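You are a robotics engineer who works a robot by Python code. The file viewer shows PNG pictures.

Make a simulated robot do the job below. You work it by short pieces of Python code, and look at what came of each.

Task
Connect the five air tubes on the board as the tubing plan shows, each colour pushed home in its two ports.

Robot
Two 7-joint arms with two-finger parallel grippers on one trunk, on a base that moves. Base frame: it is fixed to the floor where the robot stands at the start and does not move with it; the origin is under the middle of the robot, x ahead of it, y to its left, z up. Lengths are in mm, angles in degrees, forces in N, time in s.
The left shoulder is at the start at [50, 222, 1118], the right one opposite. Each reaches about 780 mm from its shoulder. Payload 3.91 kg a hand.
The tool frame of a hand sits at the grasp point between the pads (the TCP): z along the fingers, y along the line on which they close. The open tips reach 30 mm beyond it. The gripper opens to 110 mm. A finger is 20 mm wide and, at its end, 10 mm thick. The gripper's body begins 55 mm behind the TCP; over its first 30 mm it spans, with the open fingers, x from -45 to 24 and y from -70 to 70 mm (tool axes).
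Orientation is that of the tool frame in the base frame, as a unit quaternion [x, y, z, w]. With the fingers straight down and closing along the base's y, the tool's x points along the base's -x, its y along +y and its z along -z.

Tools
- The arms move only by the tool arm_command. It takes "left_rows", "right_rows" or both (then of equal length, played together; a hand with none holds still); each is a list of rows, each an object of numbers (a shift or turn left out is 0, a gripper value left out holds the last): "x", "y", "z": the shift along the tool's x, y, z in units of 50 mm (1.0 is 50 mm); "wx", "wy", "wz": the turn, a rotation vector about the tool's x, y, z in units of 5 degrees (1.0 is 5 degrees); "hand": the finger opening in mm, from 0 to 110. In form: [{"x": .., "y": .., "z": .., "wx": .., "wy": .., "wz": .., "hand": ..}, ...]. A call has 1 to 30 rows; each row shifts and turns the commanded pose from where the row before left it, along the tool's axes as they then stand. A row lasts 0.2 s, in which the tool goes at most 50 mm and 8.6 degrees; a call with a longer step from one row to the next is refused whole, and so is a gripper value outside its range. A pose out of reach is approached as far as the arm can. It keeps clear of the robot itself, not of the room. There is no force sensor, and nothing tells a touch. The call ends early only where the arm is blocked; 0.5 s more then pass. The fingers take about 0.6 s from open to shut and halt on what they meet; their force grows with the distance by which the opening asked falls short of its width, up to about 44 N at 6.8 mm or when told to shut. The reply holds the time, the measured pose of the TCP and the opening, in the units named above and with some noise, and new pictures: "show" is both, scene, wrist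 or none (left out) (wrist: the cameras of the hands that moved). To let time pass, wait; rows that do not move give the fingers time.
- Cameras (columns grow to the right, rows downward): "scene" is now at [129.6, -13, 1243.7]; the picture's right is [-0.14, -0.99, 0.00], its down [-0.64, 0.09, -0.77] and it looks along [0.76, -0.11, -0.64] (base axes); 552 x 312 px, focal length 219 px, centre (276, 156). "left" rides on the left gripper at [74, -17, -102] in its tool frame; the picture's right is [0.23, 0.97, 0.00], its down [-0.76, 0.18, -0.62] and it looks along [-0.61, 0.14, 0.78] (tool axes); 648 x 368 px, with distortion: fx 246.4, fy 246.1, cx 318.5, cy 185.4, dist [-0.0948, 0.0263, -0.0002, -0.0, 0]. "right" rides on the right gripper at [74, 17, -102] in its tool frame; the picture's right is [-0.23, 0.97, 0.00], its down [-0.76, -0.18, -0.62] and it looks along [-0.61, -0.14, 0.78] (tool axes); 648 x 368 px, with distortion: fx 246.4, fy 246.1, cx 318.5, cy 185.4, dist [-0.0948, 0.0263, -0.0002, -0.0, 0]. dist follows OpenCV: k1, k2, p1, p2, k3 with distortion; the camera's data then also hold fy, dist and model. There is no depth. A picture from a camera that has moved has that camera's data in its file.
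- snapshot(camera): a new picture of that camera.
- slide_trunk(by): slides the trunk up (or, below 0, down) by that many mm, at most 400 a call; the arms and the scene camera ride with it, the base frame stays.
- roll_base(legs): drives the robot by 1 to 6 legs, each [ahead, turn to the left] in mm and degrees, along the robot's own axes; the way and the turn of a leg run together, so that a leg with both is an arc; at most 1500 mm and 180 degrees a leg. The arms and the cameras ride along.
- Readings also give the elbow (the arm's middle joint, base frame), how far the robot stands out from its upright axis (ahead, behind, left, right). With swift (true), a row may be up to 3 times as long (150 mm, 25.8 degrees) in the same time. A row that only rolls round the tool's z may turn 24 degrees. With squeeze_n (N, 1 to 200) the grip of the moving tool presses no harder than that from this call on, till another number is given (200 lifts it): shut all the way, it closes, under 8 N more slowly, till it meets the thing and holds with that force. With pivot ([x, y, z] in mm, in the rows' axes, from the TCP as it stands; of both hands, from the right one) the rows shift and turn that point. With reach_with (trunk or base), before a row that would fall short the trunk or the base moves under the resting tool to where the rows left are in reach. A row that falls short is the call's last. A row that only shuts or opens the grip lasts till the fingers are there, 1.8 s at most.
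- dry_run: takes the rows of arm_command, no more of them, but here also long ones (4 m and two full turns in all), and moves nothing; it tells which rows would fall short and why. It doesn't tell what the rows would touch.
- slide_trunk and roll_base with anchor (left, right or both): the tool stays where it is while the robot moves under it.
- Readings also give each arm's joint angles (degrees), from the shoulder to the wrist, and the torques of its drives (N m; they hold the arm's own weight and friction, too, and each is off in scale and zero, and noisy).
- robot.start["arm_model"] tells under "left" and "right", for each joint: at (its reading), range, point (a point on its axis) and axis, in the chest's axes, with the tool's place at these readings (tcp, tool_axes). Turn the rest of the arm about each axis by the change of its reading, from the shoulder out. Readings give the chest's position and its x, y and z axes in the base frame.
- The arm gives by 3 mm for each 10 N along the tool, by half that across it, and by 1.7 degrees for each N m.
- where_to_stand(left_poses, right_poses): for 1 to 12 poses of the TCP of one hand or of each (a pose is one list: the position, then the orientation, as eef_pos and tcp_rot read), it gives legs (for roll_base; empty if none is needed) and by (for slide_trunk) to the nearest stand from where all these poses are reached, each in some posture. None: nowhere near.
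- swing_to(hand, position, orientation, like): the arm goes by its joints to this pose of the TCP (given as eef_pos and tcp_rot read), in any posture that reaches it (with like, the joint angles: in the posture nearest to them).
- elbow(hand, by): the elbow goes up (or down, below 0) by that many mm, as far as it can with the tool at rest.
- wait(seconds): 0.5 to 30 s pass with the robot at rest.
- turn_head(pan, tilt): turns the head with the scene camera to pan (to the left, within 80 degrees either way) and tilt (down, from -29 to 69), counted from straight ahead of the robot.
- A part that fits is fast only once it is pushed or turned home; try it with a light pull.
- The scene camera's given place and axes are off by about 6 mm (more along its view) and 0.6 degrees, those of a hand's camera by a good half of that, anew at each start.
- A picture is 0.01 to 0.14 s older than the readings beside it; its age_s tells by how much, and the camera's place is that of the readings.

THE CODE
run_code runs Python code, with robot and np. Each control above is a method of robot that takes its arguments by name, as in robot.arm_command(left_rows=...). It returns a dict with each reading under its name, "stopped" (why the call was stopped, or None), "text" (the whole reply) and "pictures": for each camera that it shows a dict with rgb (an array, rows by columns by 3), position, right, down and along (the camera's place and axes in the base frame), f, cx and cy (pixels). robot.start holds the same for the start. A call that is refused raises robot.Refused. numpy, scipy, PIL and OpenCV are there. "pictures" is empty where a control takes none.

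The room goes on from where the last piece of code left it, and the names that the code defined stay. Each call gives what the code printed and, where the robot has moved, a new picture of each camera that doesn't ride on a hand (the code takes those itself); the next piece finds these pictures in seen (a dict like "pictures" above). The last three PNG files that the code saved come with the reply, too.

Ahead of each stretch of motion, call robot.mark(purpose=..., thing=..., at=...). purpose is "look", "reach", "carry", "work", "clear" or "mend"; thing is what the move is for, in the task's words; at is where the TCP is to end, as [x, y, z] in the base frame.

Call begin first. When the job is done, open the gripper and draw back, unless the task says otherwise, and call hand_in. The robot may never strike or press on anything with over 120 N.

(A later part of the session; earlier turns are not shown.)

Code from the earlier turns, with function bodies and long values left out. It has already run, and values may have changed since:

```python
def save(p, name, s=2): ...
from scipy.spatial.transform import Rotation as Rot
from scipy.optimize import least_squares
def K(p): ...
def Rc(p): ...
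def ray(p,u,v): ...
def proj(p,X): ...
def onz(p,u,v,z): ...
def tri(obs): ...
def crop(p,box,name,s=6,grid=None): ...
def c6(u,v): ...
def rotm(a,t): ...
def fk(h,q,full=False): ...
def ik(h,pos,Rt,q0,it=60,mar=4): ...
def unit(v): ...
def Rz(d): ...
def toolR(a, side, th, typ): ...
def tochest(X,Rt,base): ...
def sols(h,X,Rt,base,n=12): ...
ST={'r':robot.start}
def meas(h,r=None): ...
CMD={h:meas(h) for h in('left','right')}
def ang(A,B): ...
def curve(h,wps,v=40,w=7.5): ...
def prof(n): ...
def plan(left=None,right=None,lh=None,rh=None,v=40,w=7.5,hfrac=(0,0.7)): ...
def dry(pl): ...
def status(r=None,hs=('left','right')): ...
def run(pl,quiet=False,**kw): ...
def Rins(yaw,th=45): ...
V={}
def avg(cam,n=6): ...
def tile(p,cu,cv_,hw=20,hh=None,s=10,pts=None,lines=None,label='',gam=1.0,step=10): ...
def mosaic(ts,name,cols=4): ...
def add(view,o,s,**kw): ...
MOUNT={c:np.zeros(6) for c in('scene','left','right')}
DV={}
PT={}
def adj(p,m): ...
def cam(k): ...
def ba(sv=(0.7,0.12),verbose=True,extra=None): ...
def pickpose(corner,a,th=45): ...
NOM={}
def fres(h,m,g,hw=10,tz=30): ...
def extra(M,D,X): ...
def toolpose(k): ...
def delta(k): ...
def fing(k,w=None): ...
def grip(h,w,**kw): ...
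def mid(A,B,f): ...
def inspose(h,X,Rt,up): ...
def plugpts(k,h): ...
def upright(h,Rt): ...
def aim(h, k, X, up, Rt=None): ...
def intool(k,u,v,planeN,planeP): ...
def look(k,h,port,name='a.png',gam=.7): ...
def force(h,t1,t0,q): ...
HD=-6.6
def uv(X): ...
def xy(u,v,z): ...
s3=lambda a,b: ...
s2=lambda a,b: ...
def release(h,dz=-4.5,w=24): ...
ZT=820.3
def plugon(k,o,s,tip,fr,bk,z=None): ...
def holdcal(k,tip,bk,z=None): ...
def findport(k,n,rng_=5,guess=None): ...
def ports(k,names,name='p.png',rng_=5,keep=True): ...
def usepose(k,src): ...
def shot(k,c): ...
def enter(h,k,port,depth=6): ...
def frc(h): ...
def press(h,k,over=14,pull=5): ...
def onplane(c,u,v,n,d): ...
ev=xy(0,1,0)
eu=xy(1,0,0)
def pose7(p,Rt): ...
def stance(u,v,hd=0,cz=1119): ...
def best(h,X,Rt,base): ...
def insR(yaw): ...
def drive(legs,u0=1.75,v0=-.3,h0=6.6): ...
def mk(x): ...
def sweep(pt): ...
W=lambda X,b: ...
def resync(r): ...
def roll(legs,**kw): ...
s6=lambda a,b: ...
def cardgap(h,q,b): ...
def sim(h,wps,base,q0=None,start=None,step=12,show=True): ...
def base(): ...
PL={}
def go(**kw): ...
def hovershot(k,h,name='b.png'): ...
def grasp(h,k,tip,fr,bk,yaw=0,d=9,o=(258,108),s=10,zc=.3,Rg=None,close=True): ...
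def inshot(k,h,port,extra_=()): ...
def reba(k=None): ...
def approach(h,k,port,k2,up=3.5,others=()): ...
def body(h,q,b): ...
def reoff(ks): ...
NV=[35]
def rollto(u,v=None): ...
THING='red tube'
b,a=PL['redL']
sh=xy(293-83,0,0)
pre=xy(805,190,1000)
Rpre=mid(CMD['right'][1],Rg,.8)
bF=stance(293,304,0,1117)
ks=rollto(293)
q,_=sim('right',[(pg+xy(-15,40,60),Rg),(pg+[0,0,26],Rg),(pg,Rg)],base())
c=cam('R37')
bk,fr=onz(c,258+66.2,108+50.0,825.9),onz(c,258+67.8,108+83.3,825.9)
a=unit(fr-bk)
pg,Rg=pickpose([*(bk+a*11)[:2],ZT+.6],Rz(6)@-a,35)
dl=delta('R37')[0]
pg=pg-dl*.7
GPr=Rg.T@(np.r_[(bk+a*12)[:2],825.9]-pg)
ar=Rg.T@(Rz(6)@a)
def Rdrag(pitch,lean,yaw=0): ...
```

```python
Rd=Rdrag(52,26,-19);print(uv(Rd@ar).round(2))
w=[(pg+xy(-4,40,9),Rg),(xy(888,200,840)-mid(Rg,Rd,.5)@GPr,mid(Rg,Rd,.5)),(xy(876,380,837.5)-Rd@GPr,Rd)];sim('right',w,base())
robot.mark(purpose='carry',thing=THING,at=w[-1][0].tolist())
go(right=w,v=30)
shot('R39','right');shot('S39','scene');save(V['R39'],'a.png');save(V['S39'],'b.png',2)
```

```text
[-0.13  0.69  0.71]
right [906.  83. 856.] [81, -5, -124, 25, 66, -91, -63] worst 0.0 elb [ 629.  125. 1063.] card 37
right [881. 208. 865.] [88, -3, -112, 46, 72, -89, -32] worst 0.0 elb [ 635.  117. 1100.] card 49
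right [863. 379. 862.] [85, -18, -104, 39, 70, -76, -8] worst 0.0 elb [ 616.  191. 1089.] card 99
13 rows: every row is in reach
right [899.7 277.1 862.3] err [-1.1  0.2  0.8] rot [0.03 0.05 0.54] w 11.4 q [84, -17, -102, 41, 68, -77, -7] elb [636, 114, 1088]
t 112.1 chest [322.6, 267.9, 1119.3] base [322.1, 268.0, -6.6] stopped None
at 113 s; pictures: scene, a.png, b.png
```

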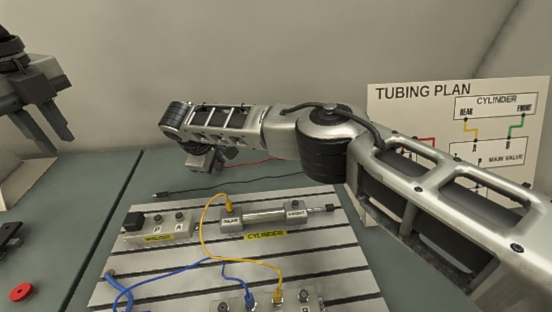

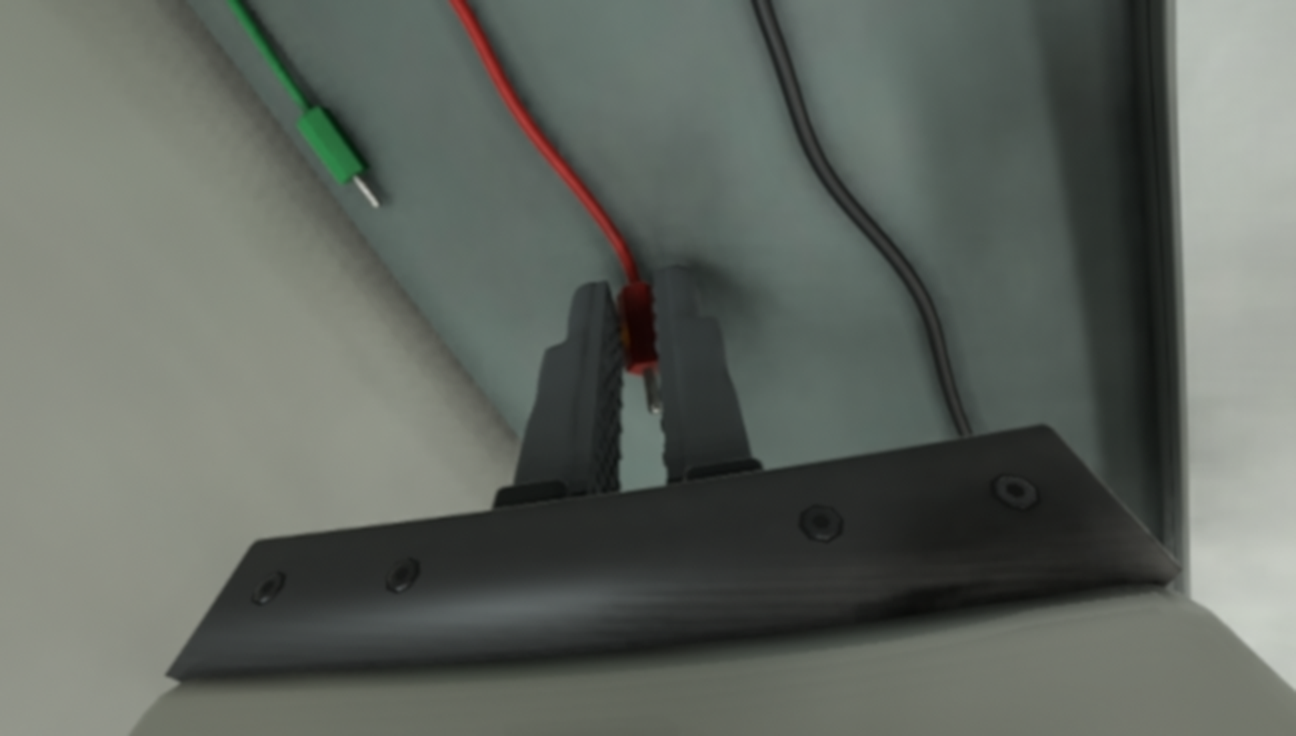

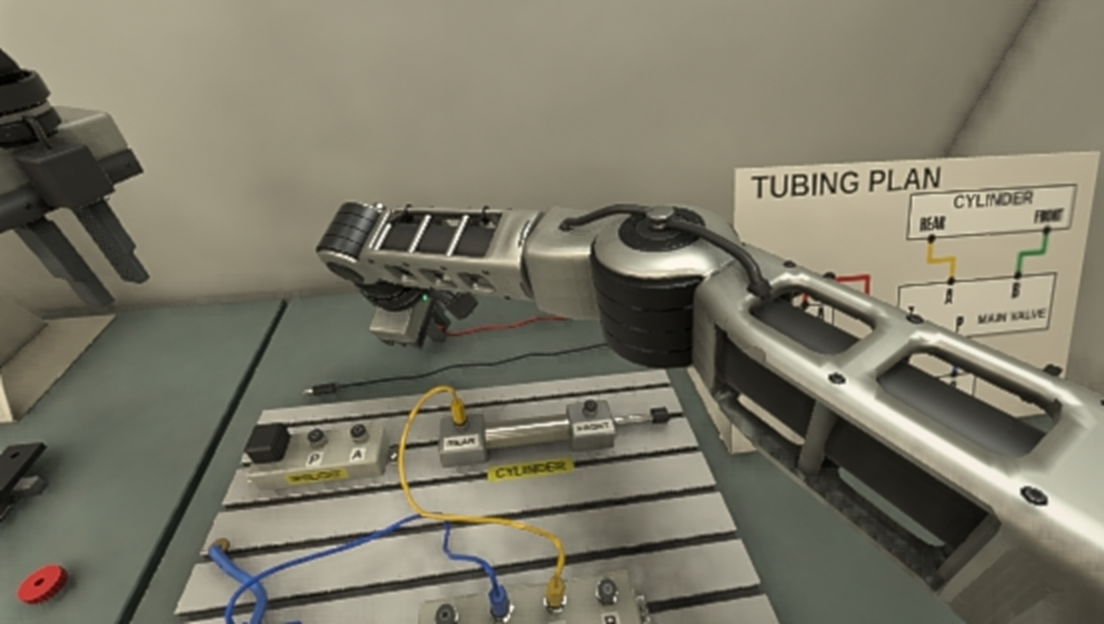

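```python
robot.mark(purpose='clear',thing=THING,at=xy(715,110,1075).tolist())
grip('right',26)
p0,R0_=CMD['right'];Rw=toolR(Rz(35)@-ev,[0,0,-1],80,'U')
w=[(p0-R0_[:,2]*45,R0_),(xy(790,240,1010),mid(R0_,Rw,.6)),(xy(715,110,1075),Rw)];sim('right',w,base())
go(right=w,v=40)
shot('S40','scene');shot('L40','left');shot('R40','right');save(V['S40'],'a.png',3);save(V['L40'],'b.png');save(V['R40'],'c.png')
```

```text
right [899.6 277.3 862.2] err [-1.2  0.4  0.7] rot [ 0.08  0.08 -0.04] w 25.9 q [84, -17, -102, 40, 68, -77, -7] elb [633, 115, 1088]
t 113.2 chest [322.6, 268.0, 1119.3] base [322.1, 268.0, -6.6] stopped None
right [845. 387. 902.] [89, -15, -100, 48, 69, -82, -4] worst 0.0 elb [ 621.  179. 1110.] card 145
right [ 790.  240. 1010.] [101, 19, -91, 87, 86, -95, -36] worst 0.0 elb [ 622.    4. 1176.] card 87
right [ 715.  110. 1075.] [109, 43, -86, 105, 99, -107, -63] worst 0.0 elb [ 558. -107. 1194.] card 60
12 rows: every row is in reach
right [ 720.8   25.9 1074.8] err [-2.1 -1.2 -0.2] rot [-0.07  0.05  0.53] w 25.6 q [112, 44, -90, 106, 101, -105, -64] elb [537, -171, 1203]
t 116.0 chest [323.6, 267.1, 1117.9] base [322.1, 268.1, -6.6] stopped None
at 116 s; pictures: scene, a.png, b.png, c.png
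```

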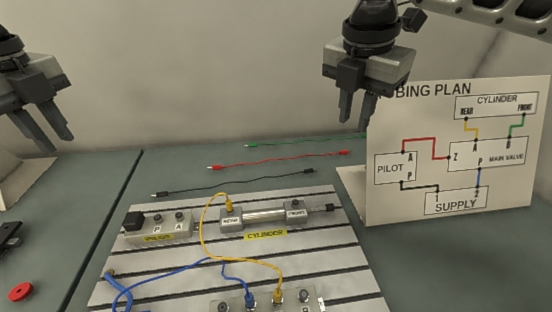

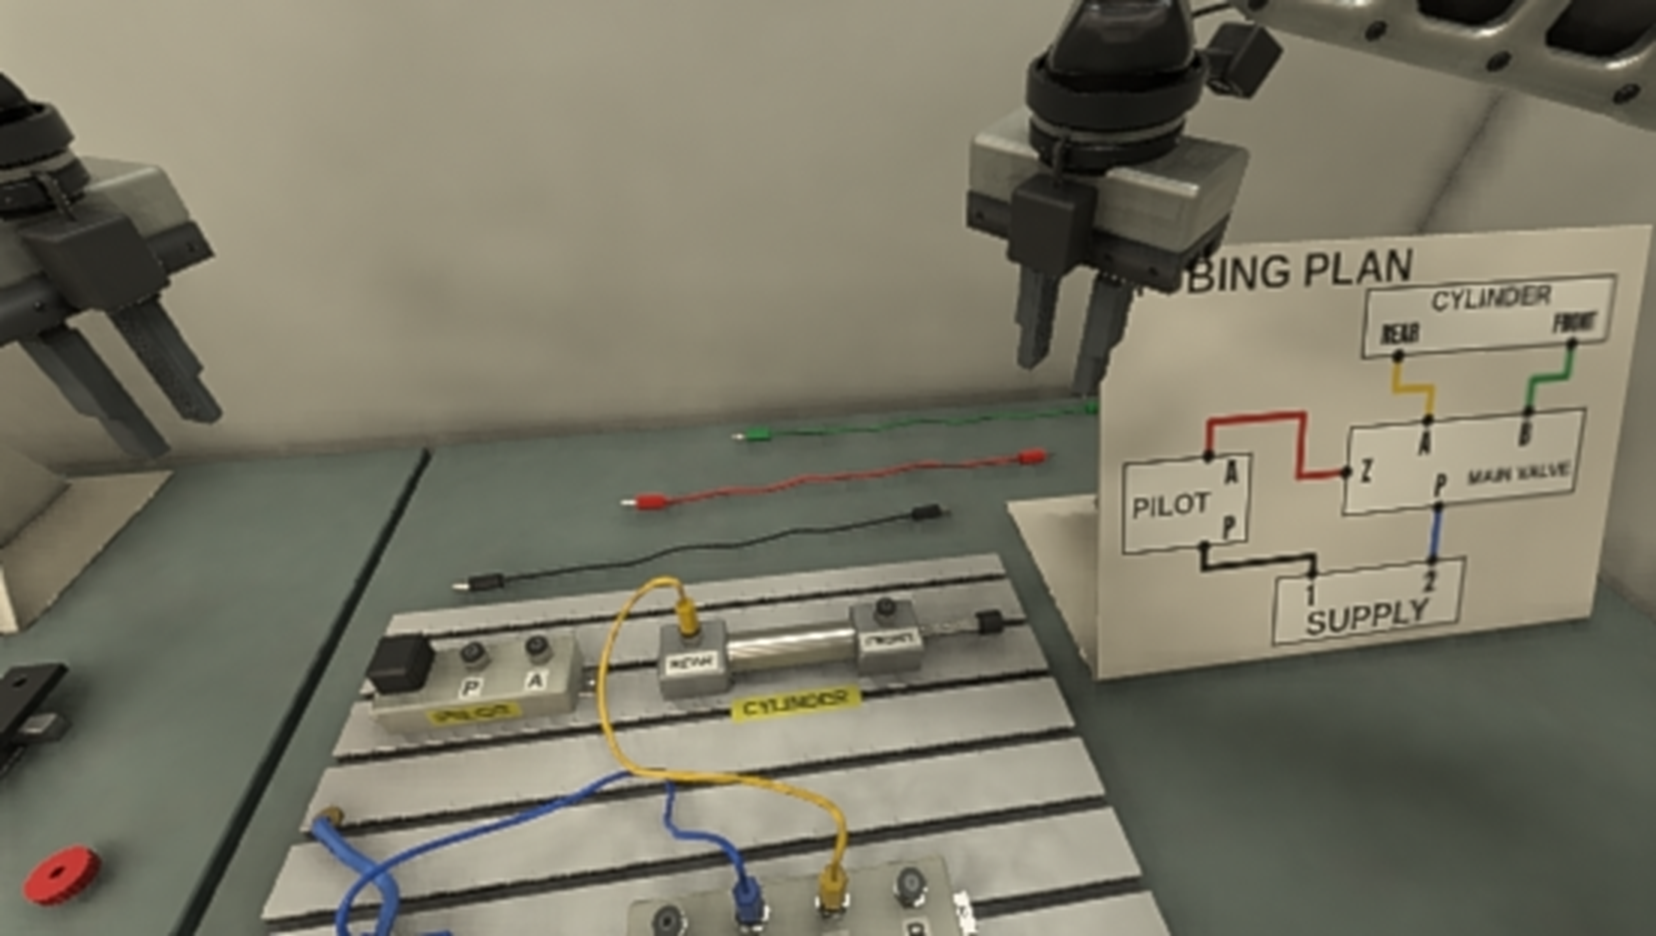

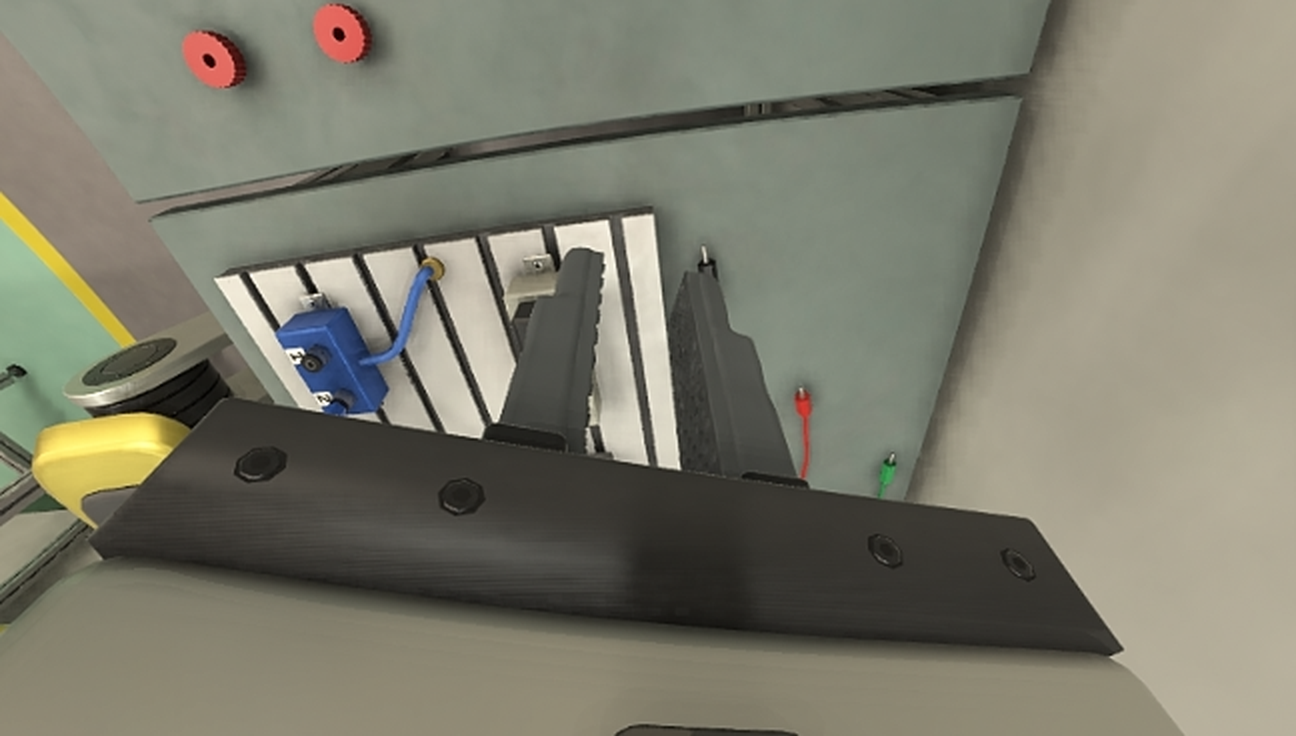

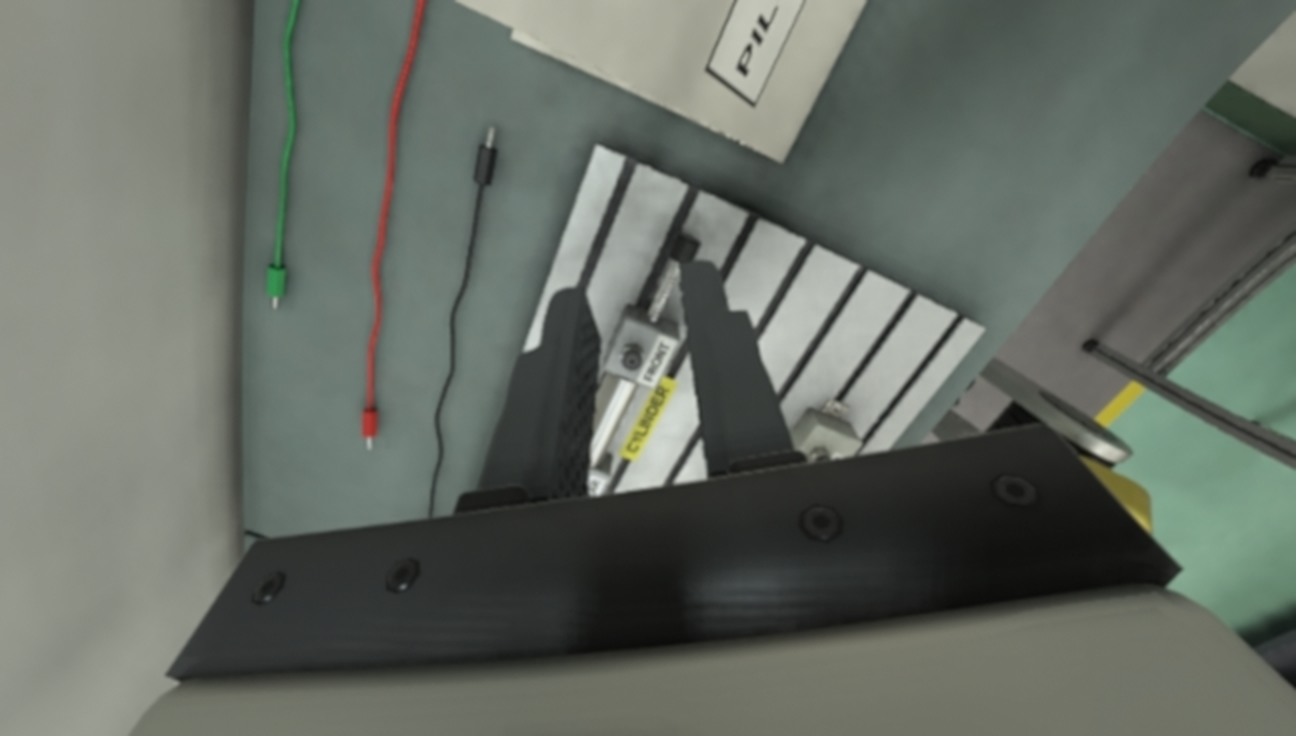

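```python
S=cam('S40');c=cam('R40')
for cc,t,b,f in[(S,(621,502),(667,502),s3),(c,(369,448),(370,408),s2),(cam('L40'),(801,387),(804,415),s2)]:
    t,b=onz(cc,*f(*t),826),onz(cc,*f(*b),826);print(uv(t).round(),uv(b).round(),np.degrees(np.arctan2(*uv(t-b)[1::-1])).round())
print('redR',uv(onz(S,*s3(1033,457),826)).round())
b=xy(877,373,826);a=Rz(90)@eu
for yw in(-18,-24):
    pg,Rg=pickpose([*(b+a*8)[:2],ZT+.3],Rz(yw)@a);w=[(xy(830,440,960),mid(CMD['left'][1],Rg,.7)),(pg+[0,0,28],Rg)];sim('left',w+[(pg,Rg)],base())
```

```text
[880. 416. 826.] [875. 373. 826.] 83.0
[873. 419. 826.] [877. 372. 826.] 95.0
[869. 402. 826.] [874. 369. 826.] 99.0
redR [895.   4. 826.]
left [830. 440. 960.] [94, 15, -96, 74, 70, -107, -53] worst 0.0 elb [ 633.  581. 1136.] card 240
left [873. 368. 877.] [82, -16, -107, 29, 60, -99, -61] worst 0.1 elb [ 619.  425. 1075.] card 146
left [873. 368. 849.] [78, -19, -107, 22, 58, -95, -63] worst 0.1 elb [ 609.  410. 1056.] card 146
left [830. 440. 960.] [94, 16, -96, 77, 69, -106, -55] worst 0.0 elb [ 632.  588. 1137.] card 243
left [871. 368. 877.] [84, -10, -106, 41, 58, -98, -60] worst 0.0 elb [ 628.  453. 1081.] card 147
left [871. 368. 849.] [80, -12, -108, 37, 57, -95, -60] worst 0.0 elb [ 623.  444. 1064.] card 147
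at 116 s; pictures: none, as the robot has not moved
```

```python
pg,Rg=pickpose([*(b+a*8)[:2],ZT+.3],Rz(-21)@a);w=[(xy(830,440,960),mid(CMD['left'][1],Rg,.7)),(pg+[0,0,28],Rg)]
robot.mark(purpose='reach',thing=THING,at=pg.tolist())
go(left=w,lh=36,v=38);hovershot('L41','left')
```

```text
11 rows: every row is in reach
left [908.4 264.4 876.4] err [-0.  -0.7 -0.5] rot [0.22 0.04 0.01] w 36.0 q [84, -15, -111, 34, 64, -97, -60] elb [668, 360, 1088]
t 119.5 chest [324.3, 268.3, 1121.5] base [322.1, 268.0, -6.6] stopped None
at 120 s; pictures: scene, b.png
```

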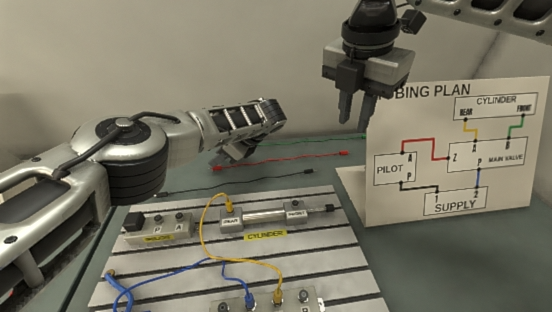

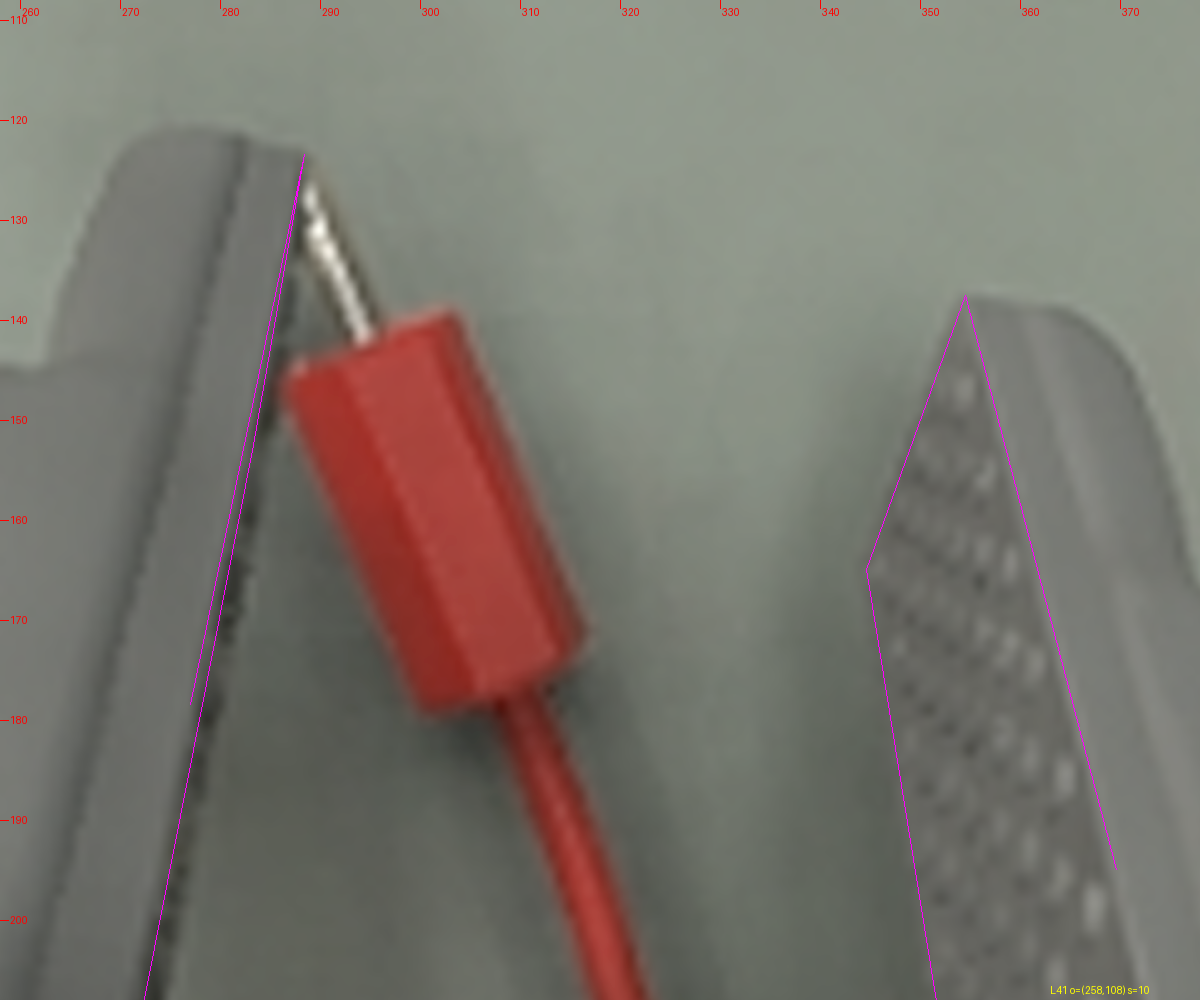

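```python
t,f,b,a=plugon('L41',(258,108),10,(298,160),(370,350),(505,680))
pg,Rg=pickpose([*(b+a*9)[:2],ZT+.3],Rz(-29)@a);sim('left',[(pg,Rg)],base())
grasp('left','L41',(298,160),(370,350),(505,680),yaw=-29,d=9)
```

```text
tip [909.4 310.8 825.9] back [911.9 271.5 825.9] sleeve 24.9 stem 14.5 dir 93.6
left [869. 370. 849.] [80, -16, -112, 29, 63, -95, -59] worst 0.0 elb [ 616.  424. 1066.] card 147
tip [909.4 310.8 825.9] back [911.9 271.5 825.9] sleeve 24.9 stem 14.5 dir 93.6
delta [-0.2  0.3 -0.2]
4 rows: every row is in reach
left [905.6 266.3 848.4] err [ 0.2 -1.2 -0.6] rot [ 0.28 -0.01 -0.17] w 36.0 q [80, -17, -112, 27, 62, -95, -60] elb [659, 347, 1065]
t 120.7 chest [324.3, 268.1, 1121.5] base [322.1, 268.0, -6.6] stopped None
left [905.7 266.6 848.3] err [ 0.3 -0.9 -0.7] rot [ 0.25 -0.03 -0.08] w 10.4 q [80, -17, -112, 27, 62, -95, -60] elb [659, 347, 1065]
t 121.3 chest [324.3, 268.2, 1121.5] base [322.1, 268.0, -6.6] stopped None
at 121 s; pictures: scene, b.png
```

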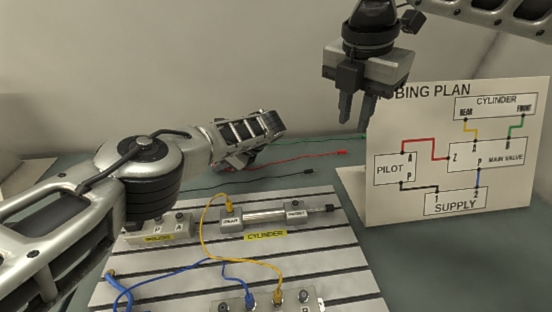

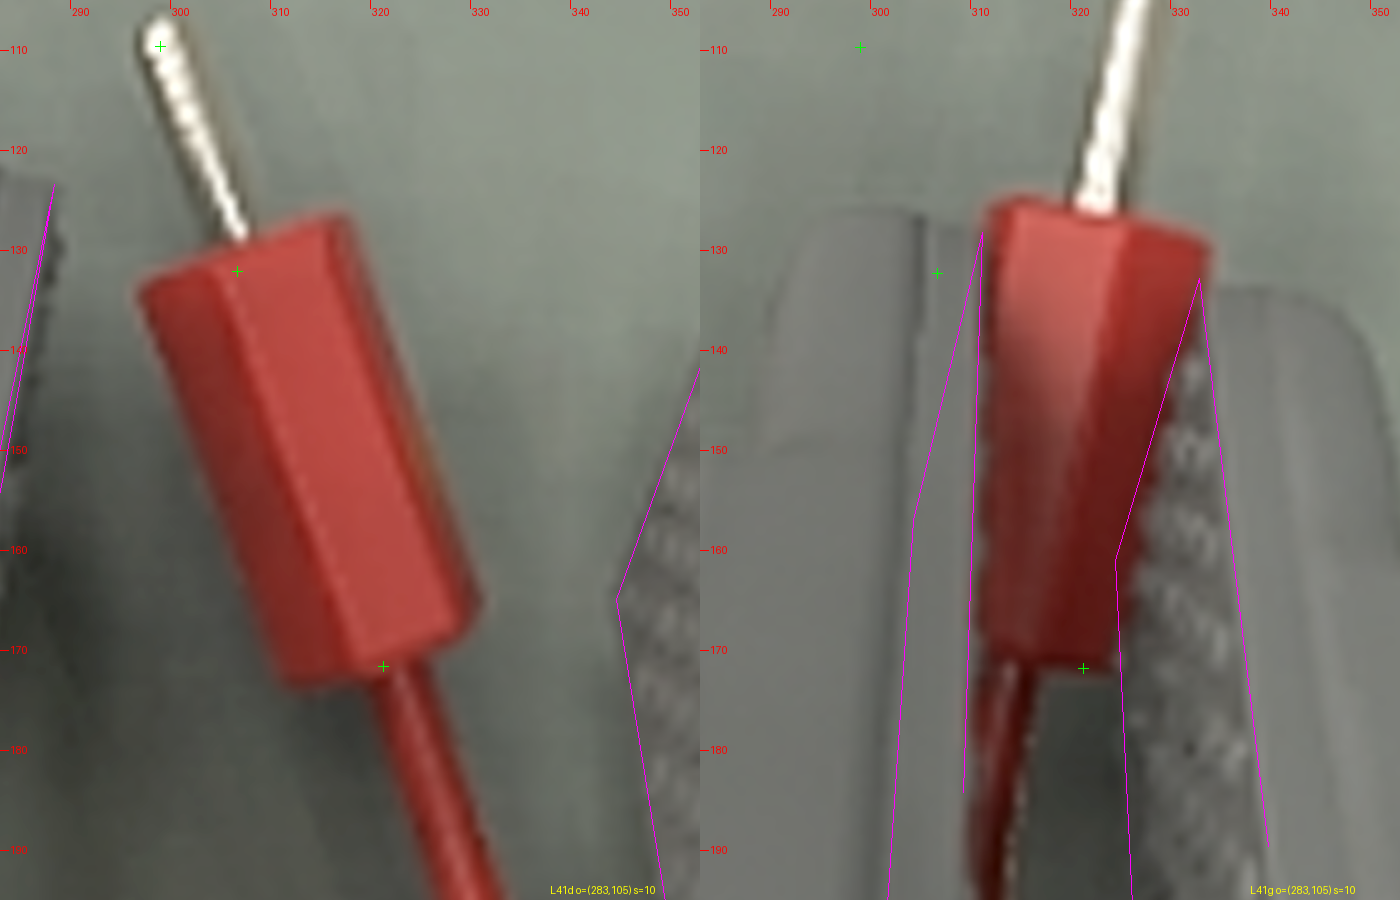

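```python
shot('S42','scene');shot('R42','right');X=PT['tmp']=(b+a*20);del PT['tmp']
mosaic([tile(V['S42'],*proj(cam('S42'),X)[0],25,25,14,gam=.8),tile(V['R42'],*proj(cam('R42'),X)[0],25,25,14,gam=.8)],'a.png')
tile(V['L41g'],320,138,26,44,14,gam=.6).save('b.png')
```

```text
at 121 s; pictures: a.png, b.png
```

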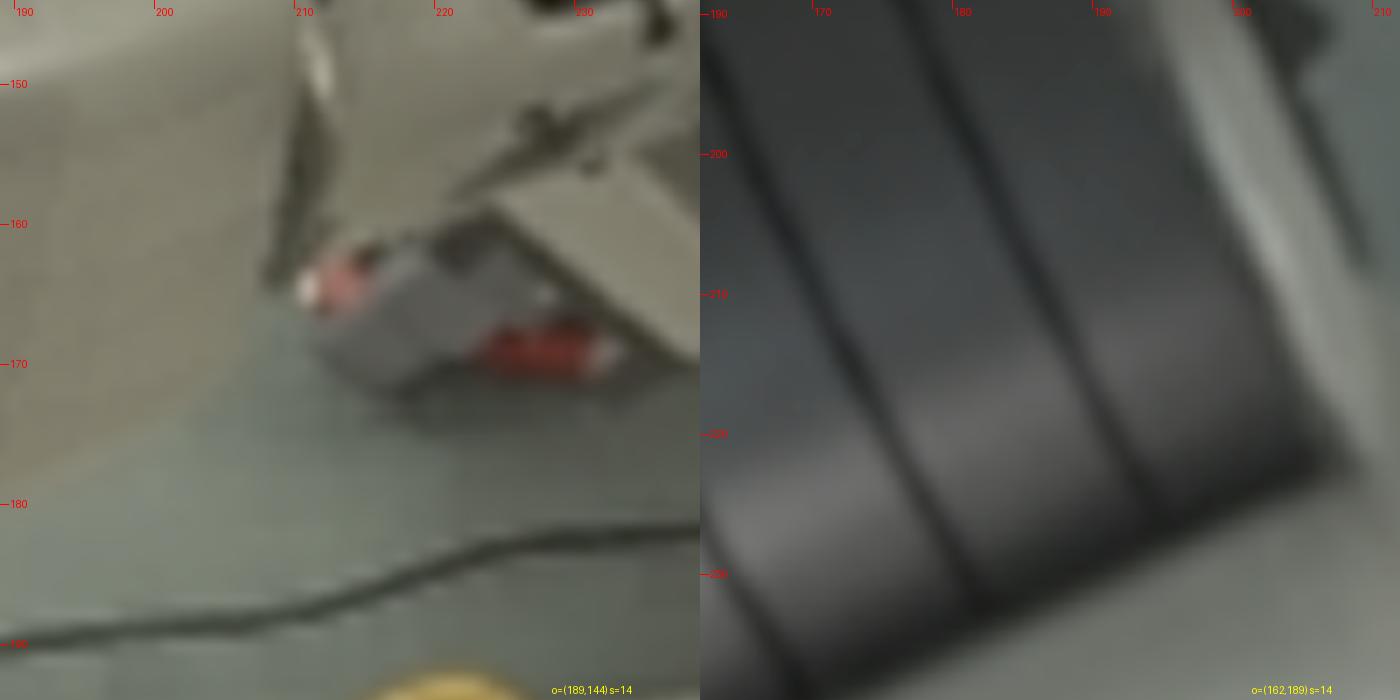

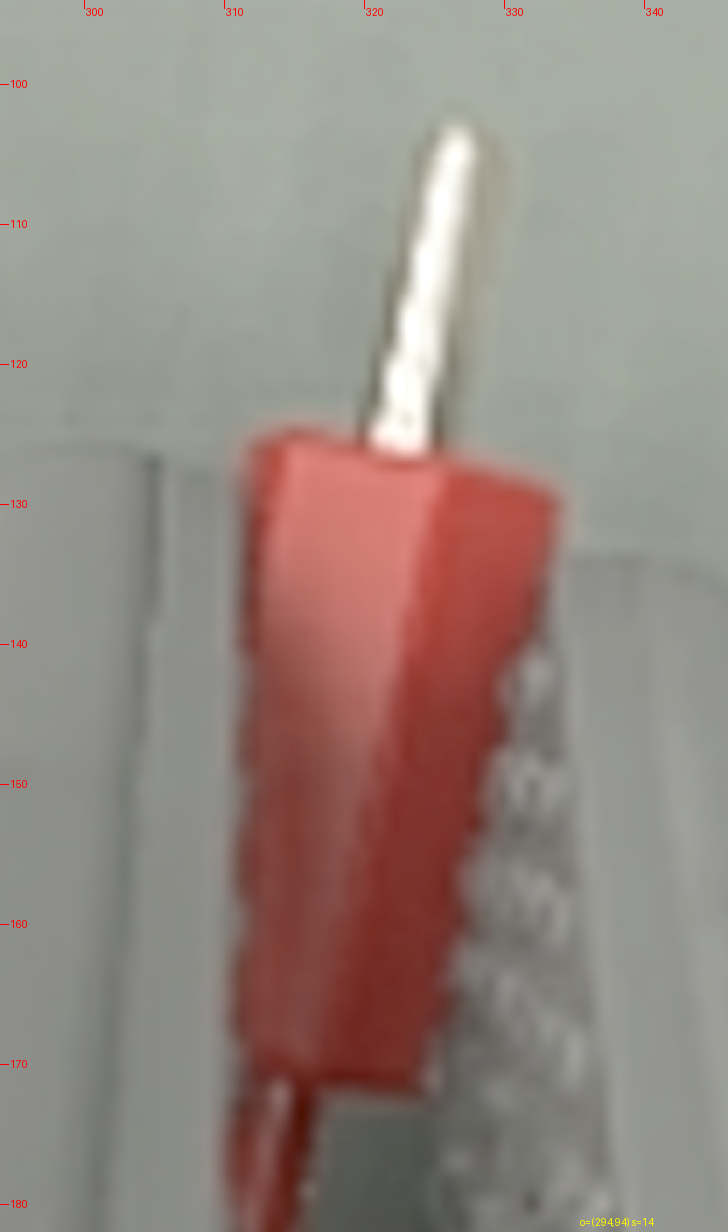

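```python
p0,R0_=CMD['left'];cn=p0+R0_@[-10,0,30];hd=unit(np.r_[R0_[:2,2],0])
Rg=toolR(hd,[0,0,-1],61,'U');pg=cn+hd*0.0+[0,0,.6]-Rg@[-10,0,30];print(pg)
robot.mark(purpose='mend',thing=THING,at=pg.tolist())
grip('left',15)
go(left=[(pg,Rg)],v=14,w=6)
shot('L43d','left');grip('left',0);shot('L43g','left')
mosaic([tile(V[k],320,144,30,50,10,gam=.6) for k in('L43d','L43g')],'b.png')
```

```text
[909.01617505 275.04621944 852.4028078 ]
left [905.6 266.6 848.3] err [ 0.2 -0.9 -0.7] rot [ 0.25 -0.03 -0.08] w 14.5 q [80, -17, -112, 27, 62, -95, -60] elb [656, 347, 1062]
t 122.3 chest [324.3, 268.2, 1121.5] base [322.1, 268.0, -6.6] stopped None
5 rows: every row is in reach
left [909.2 274.5 852.6] err [ 0.2 -0.5  0.2] rot [ 0.15  0.03 -0.02] w 14.5 q [83, -6, -102, 40, 69, -92, -61] elb [683, 401, 1082]
t 123.6 chest [324.3, 268.4, 1121.5] base [322.1, 268.0, -6.6] stopped None
left [909.2 274.3 852.6] err [ 0.2 -0.7  0.2] rot [ 0.16  0.07 -0.18] w 11.7 q [83, -6, -102, 40, 69, -92, -61] elb [683, 401, 1082]
t 124.3 chest [324.3, 268.2, 1121.5] base [322.1, 268.0, -6.6] stopped None
at 124 s; pictures: scene, b.png
```

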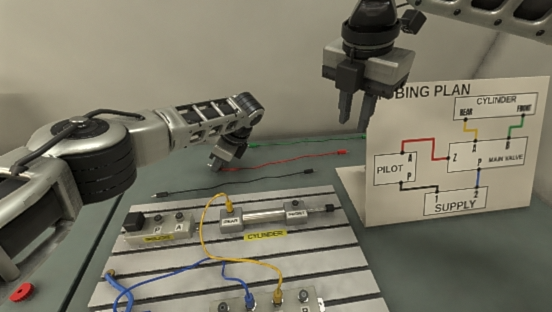

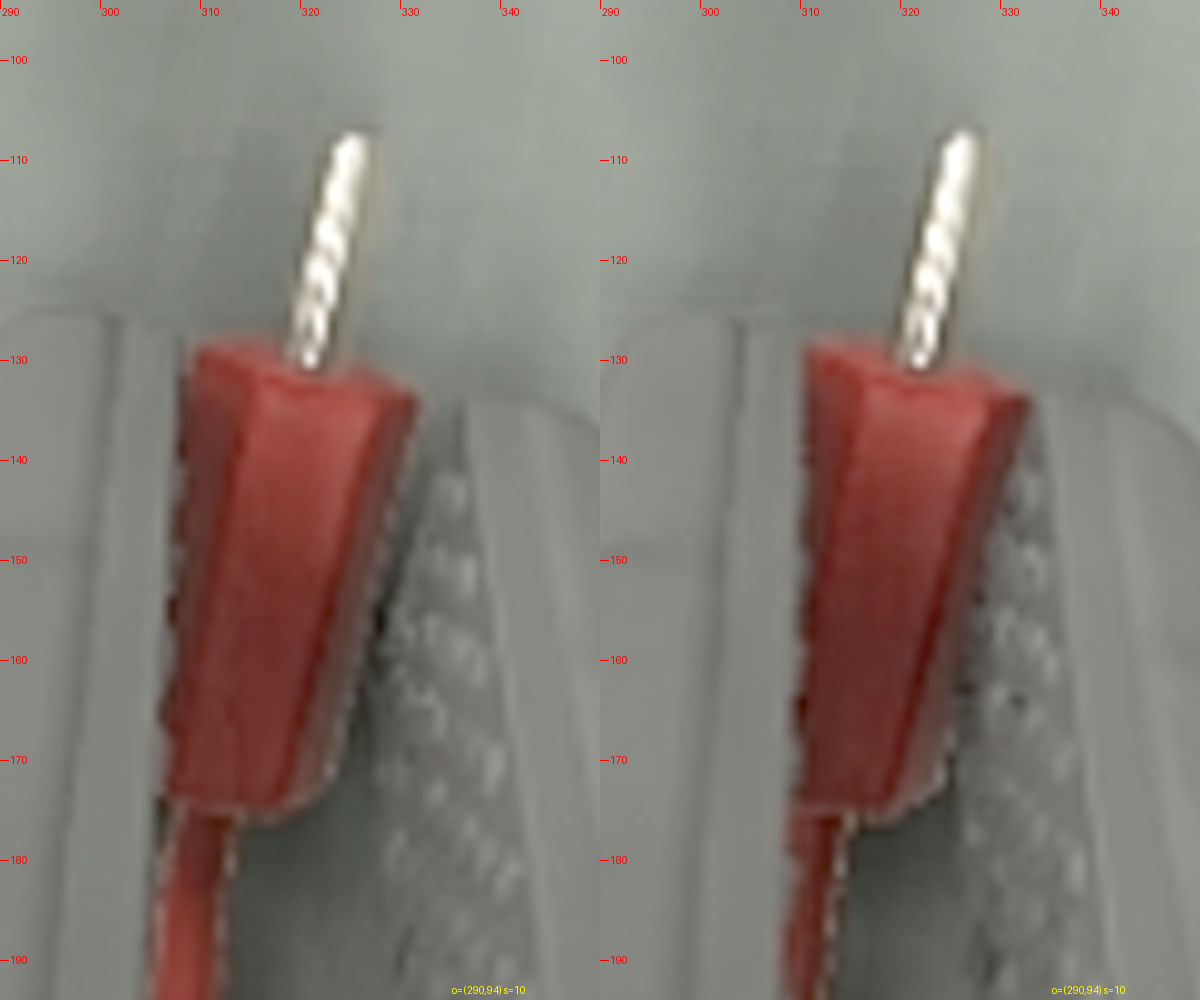

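```python
def plugmodel(x,R_=6.65):
    # x: back centre (tool), pitch theta from tool z toward x, yaw toward y, roll
    th,yw,ro=np.radians(x[3:6]);a=np.array([np.sin(th)*np.cos(yw),np.sin(yw),np.cos(th)*np.cos(yw)])
    n=np.array([np.cos(th),0,-np.sin(th)]);s=np.cross(a,n);s*=np.sign(s[1]);n=unit(n-a*(n@a));b=np.array(x[:3]);d={'tip':b+a*38.1,'bc':b,'fc':b+a*24.1}
    for i in range(6):
        an=ro+i*np.pi/3;o=R_*(-np.cos(an)*s+np.sin(an)*n);d[f'b{i}']=b+o;d[f'f{i}']=b+o+a*24.1
    return d,a
def fitplug(k,o,s,obs,name=None,x0=(-12,0,21,45,0,0)):
    h=V[k]['cam'];c=adj(NOM[h],MOUNT[h]);ns=list(obs);px=np.array([obs[n] for n in ns])/s+o
    def res(x):
        d,a=plugmodel(x);return np.r_[((proj(c,[d[n] for n in ns])-px)/.35).ravel(),(x[1]+a[1]*9)/.3,x[4]/1.5]
    r=least_squares(res,x0);d,a=plugmodel(r.x);sd=np.sqrt(np.diag(np.linalg.inv(r.jac.T@r.jac)))
    p,Rt=toolpose(k);print(k,r.x.round(1),'sd',sd.round(1),'tip',d['tip'].round(1),'rms',np.sqrt((r.fun**2).mean()).round(2),'world tilt',np.degrees(np.arcsin((Rt@a)[2])).round(1),'back z',(p+Rt@d['bc'])[2].round(1))
    ls=[proj(c,[d[f'{e}{i%6}'] for i in range(7)]) for e in'fb']+[proj(c,[d[f'f{i}'],d[f'b{i}']]) for i in range(4)]+[proj(c,[d['fc'],d['tip']])]
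    return r.x,tile(V[k],320,142,22,44,12,gam=.6,lines=ls,label=k)
x1,t1=fitplug('L13',(283,105),10,dict(tip=(424,43),f0=(280,238),f1=(357,217),f2=(462,236),f3=(498,285),b0=(216,634),b1=(287,629),b2=(400,640),b3=(436,672)))
x2,t2=fitplug('L41g',(294,94),14,dict(tip=(470,122),f1=(290,432),f2=(445,468),f3=(562,497),b2=(322,1075),b3=(425,1095)),x0=(-12,0,21,60,0,-30))
x3,t3=fitplug('L43g',(290,94),10,dict(tip=(366,130),f0=(206,352),f1=(258,412),f2=(382,435),f3=(432,400),b2=(285,822),b3=(345,778)),x0=(-12,0,21,75,0,0))
mosaic([t1,t2,t3],'a.png')
```

```text
L13 [-10.6   0.9  19.7  43.4  -0.    0.7] sd [0.6 0.2 1.  0.9 0.3 1.1] tip [15.6  0.9 47.4] rms 1.05 world tilt -1.7 back z 827.7
L41g [-10.3  -0.3  19.9  60.4   0.7 -20.6] sd [0.4 0.2 0.9 1.4 0.3 1.7] tip [22.8  0.2 38.8] rms 0.7 world tilt 15.5 back z 827.6
L43g [-13.5   0.2  24.   84.5  -1.8  -1.8] sd [0.5 0.2 0.7 1.  0.3 1.3] tip [24.4 -1.  27.6] rms 1.18 world tilt 23.5 back z 825.1
at 124 s; pictures: a.png
```

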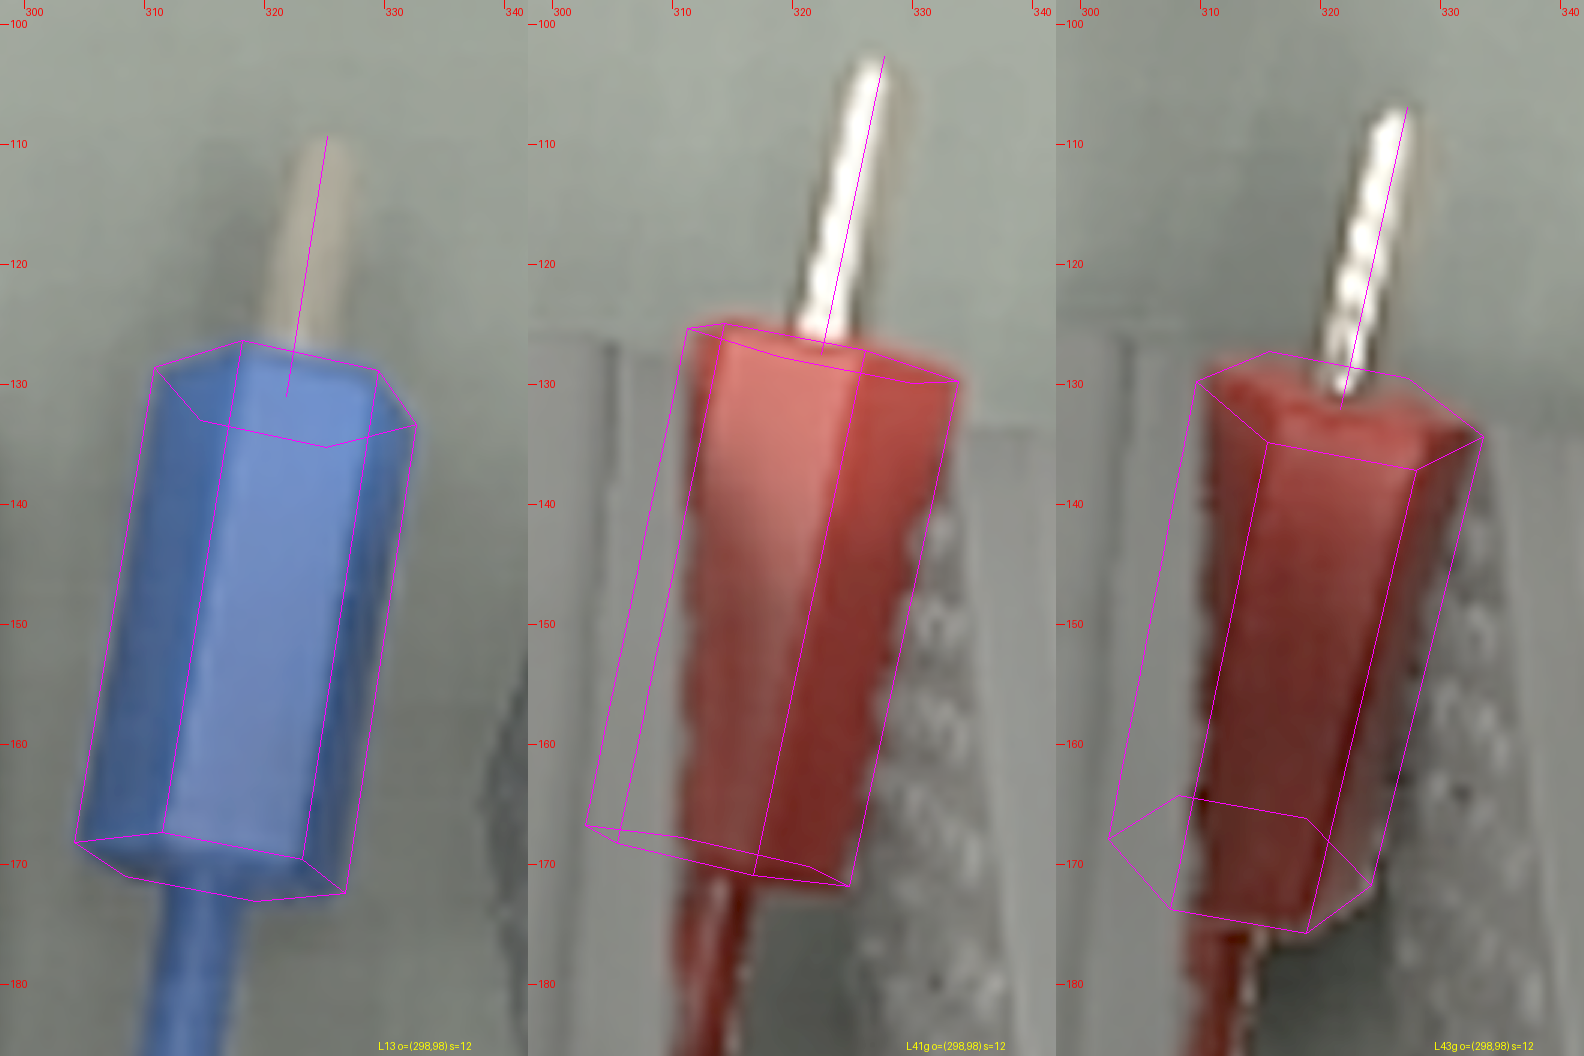

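```python
p0,R0_=CMD['left'];cn=p0+R0_@[-10,0,30];print(uv(cn))
hd=Rz(70)@eu;c2=xy(878,552,cn[2]);R1_=toolR(hd,[0,0,-1],61,'U');R2_=toolR(hd,[0,0,-1],32,'U')
w=[(p0+xy(0,25,7),R0_),(c2+xy(0,-25,7)-R1_@[-10,0,30],R1_),(c2-R1_@[-10,0,30],R1_)]
w2=[(c2-hd*1.5-R2_@[-10,0,30]-[0,0,.3],R2_)]
sim('left',w+w2,base())
robot.mark(purpose='carry',thing=THING,at=w[-1][0].tolist())
go(left=w,v=30)
robot.mark(purpose='mend',thing=THING,at=w2[-1][0].tolist())
grip('left',17);shot('L44o','left')
Rm=toolR(hd,[0,0,-1],46,'U')
go(left=[(c2+[0,0,1]-Rm@[-10,0,30],Rm)]+w2,v=20,w=7)
shot('L44d','left');shot('S44','scene')
mosaic([tile(V[k],320,144,30,50,10,gam=.6,lines=fing(k)) for k in('L44o','L44d')],'b.png')
```

```text
[873.24391744 383.19309905 821.31612038]
left [871. 403. 859.] [84, 1, -102, 48, 69, -92, -59] worst 0.0 elb [ 637.  510. 1088.] card 198
left [876. 522. 859.] [86, 20, -104, 63, 67, -88, -63] worst 0.1 elb [ 627.  610. 1098.] card 228
left [876. 547. 852.] [86, 23, -104, 64, 66, -86, -64] worst 0.0 elb [ 621.  626. 1096.] card 338
left [871. 532. 845.] [83, 10, -117, 61, 51, -97, -51] worst 0.0 elb [ 634.  562. 1078.] card 285
8 rows: every row is in reach
left [932.4 442.1 853. ] err [-0.6 -0.1  0.6] rot [ 0.13 -0.07 -0.03] w 11.7 q [86, 23, -104, 64, 66, -86, -65] elb [689, 550, 1095]
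t 126.3 chest [323.6, 266.9, 1118.9] base [322.1, 268.0, -6.6] stopped None
left [932.3 442.2 852.8] err [-0.7 -0.   0.4] rot [ 0.13 -0.07 -0.03] w 16.6 q [86, 23, -104, 64, 66, -86, -65] elb [689, 550, 1095]
t 126.9 chest [323.6, 266.9, 1118.9] base [322.1, 268.0, -6.6] stopped None
6 rows: every row is in reach
left [927.4 427.  847.6] err [ 1.5 -1.1  2.2] rot [0.12 0.3  0.05] w 16.6 q [84, 10, -118, 60, 52, -97, -51] elb [695, 481, 1078]
t 128.4 chest [322.0, 269.0, 1116.2] base [322.1, 268.0, -6.6] stopped None
at 128 s; pictures: scene, b.png
```

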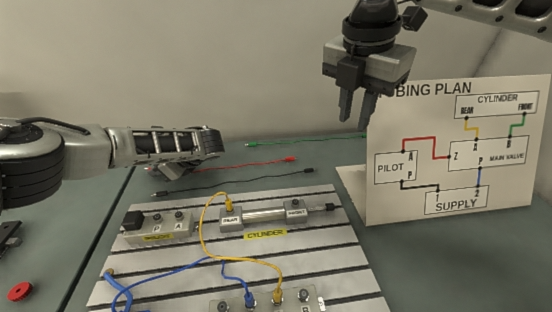

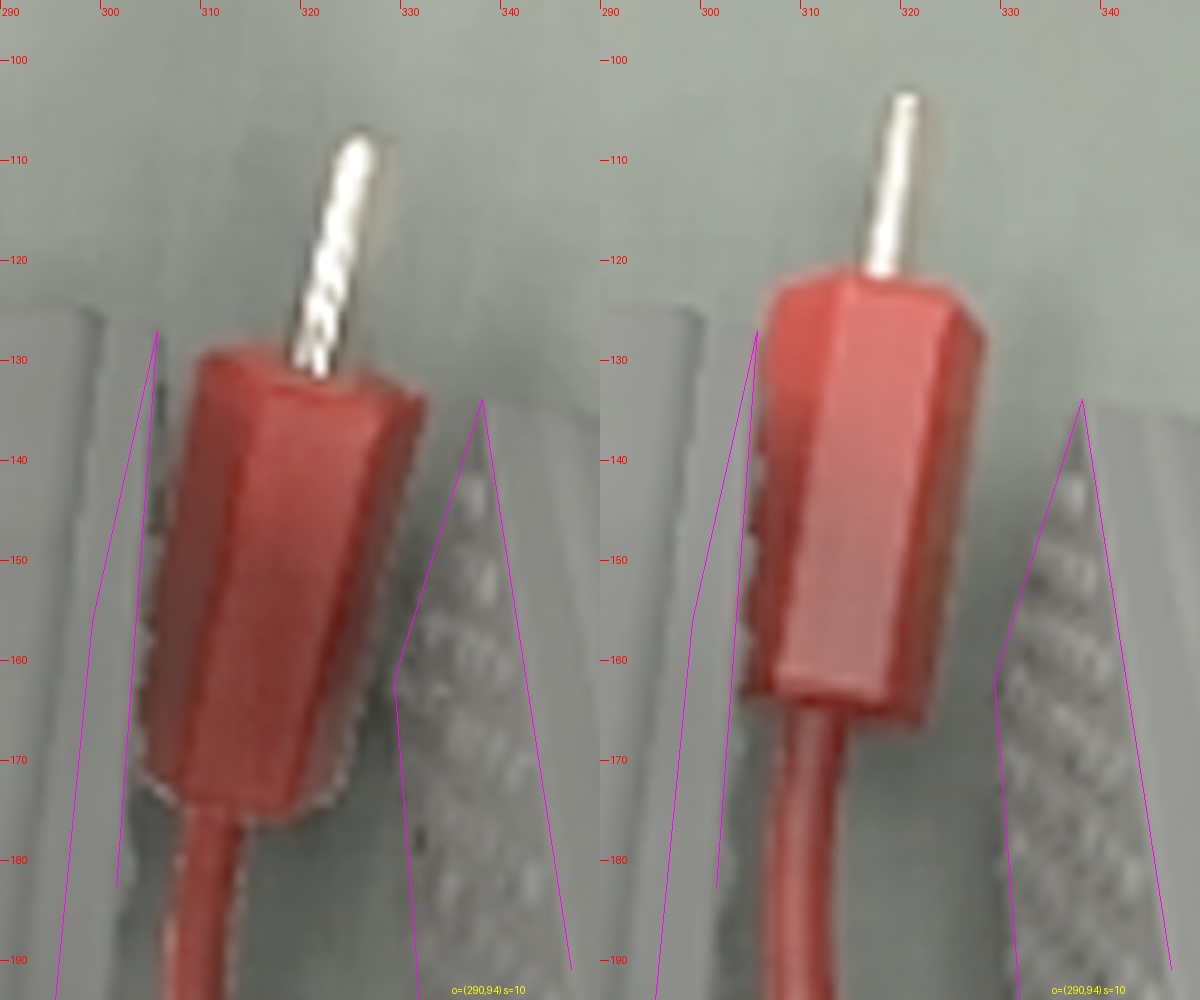

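```python
x4,t4=fitplug('L44d',(290,94),10,dict(tip=(315,90),f0=(172,293),f1=(243,268),f2=(350,287),f3=(388,335),b1=(172,690),b2=(286,702),b3=(325,725)))
go(left=[(CMD['left'][0]+hd*3.2+[0,0,.3],None)],v=10)
grip('left',0);shot('L44g','left')
tile(V['L44g'],320,144,30,50,10,gam=.6).save('b.png')
```

```text
L44d [-11.   -1.2  25.7  49.1  -1.   -1.8] sd [0.6 0.2 1.1 1.1 0.3 1.3] tip [17.8 -1.8 50.6] rms 1.47 world tilt 17.1 back z 823.2
1 rows: every row is in reach
left [928.7 430.6 846.9] err [ 1.3 -0.3  1.2] rot [-0.02  0.34  0.04] w 16.6 q [85, 10, -118, 60, 52, -96, -52] elb [696, 487, 1078]
t 129.0 chest [322.0, 269.1, 1116.2] base [322.1, 268.0, -6.6] stopped None
left [928.7 430.5 846.9] err [ 1.3 -0.4  1.2] rot [-0.02  0.34  0.04] w 11.9 q [85, 10, -118, 60, 52, -96, -52] elb [696, 487, 1078]
t 129.6 chest [322.0, 269.0, 1116.2] base [322.1, 268.0, -6.6] stopped None
at 130 s; pictures: scene, b.png
```

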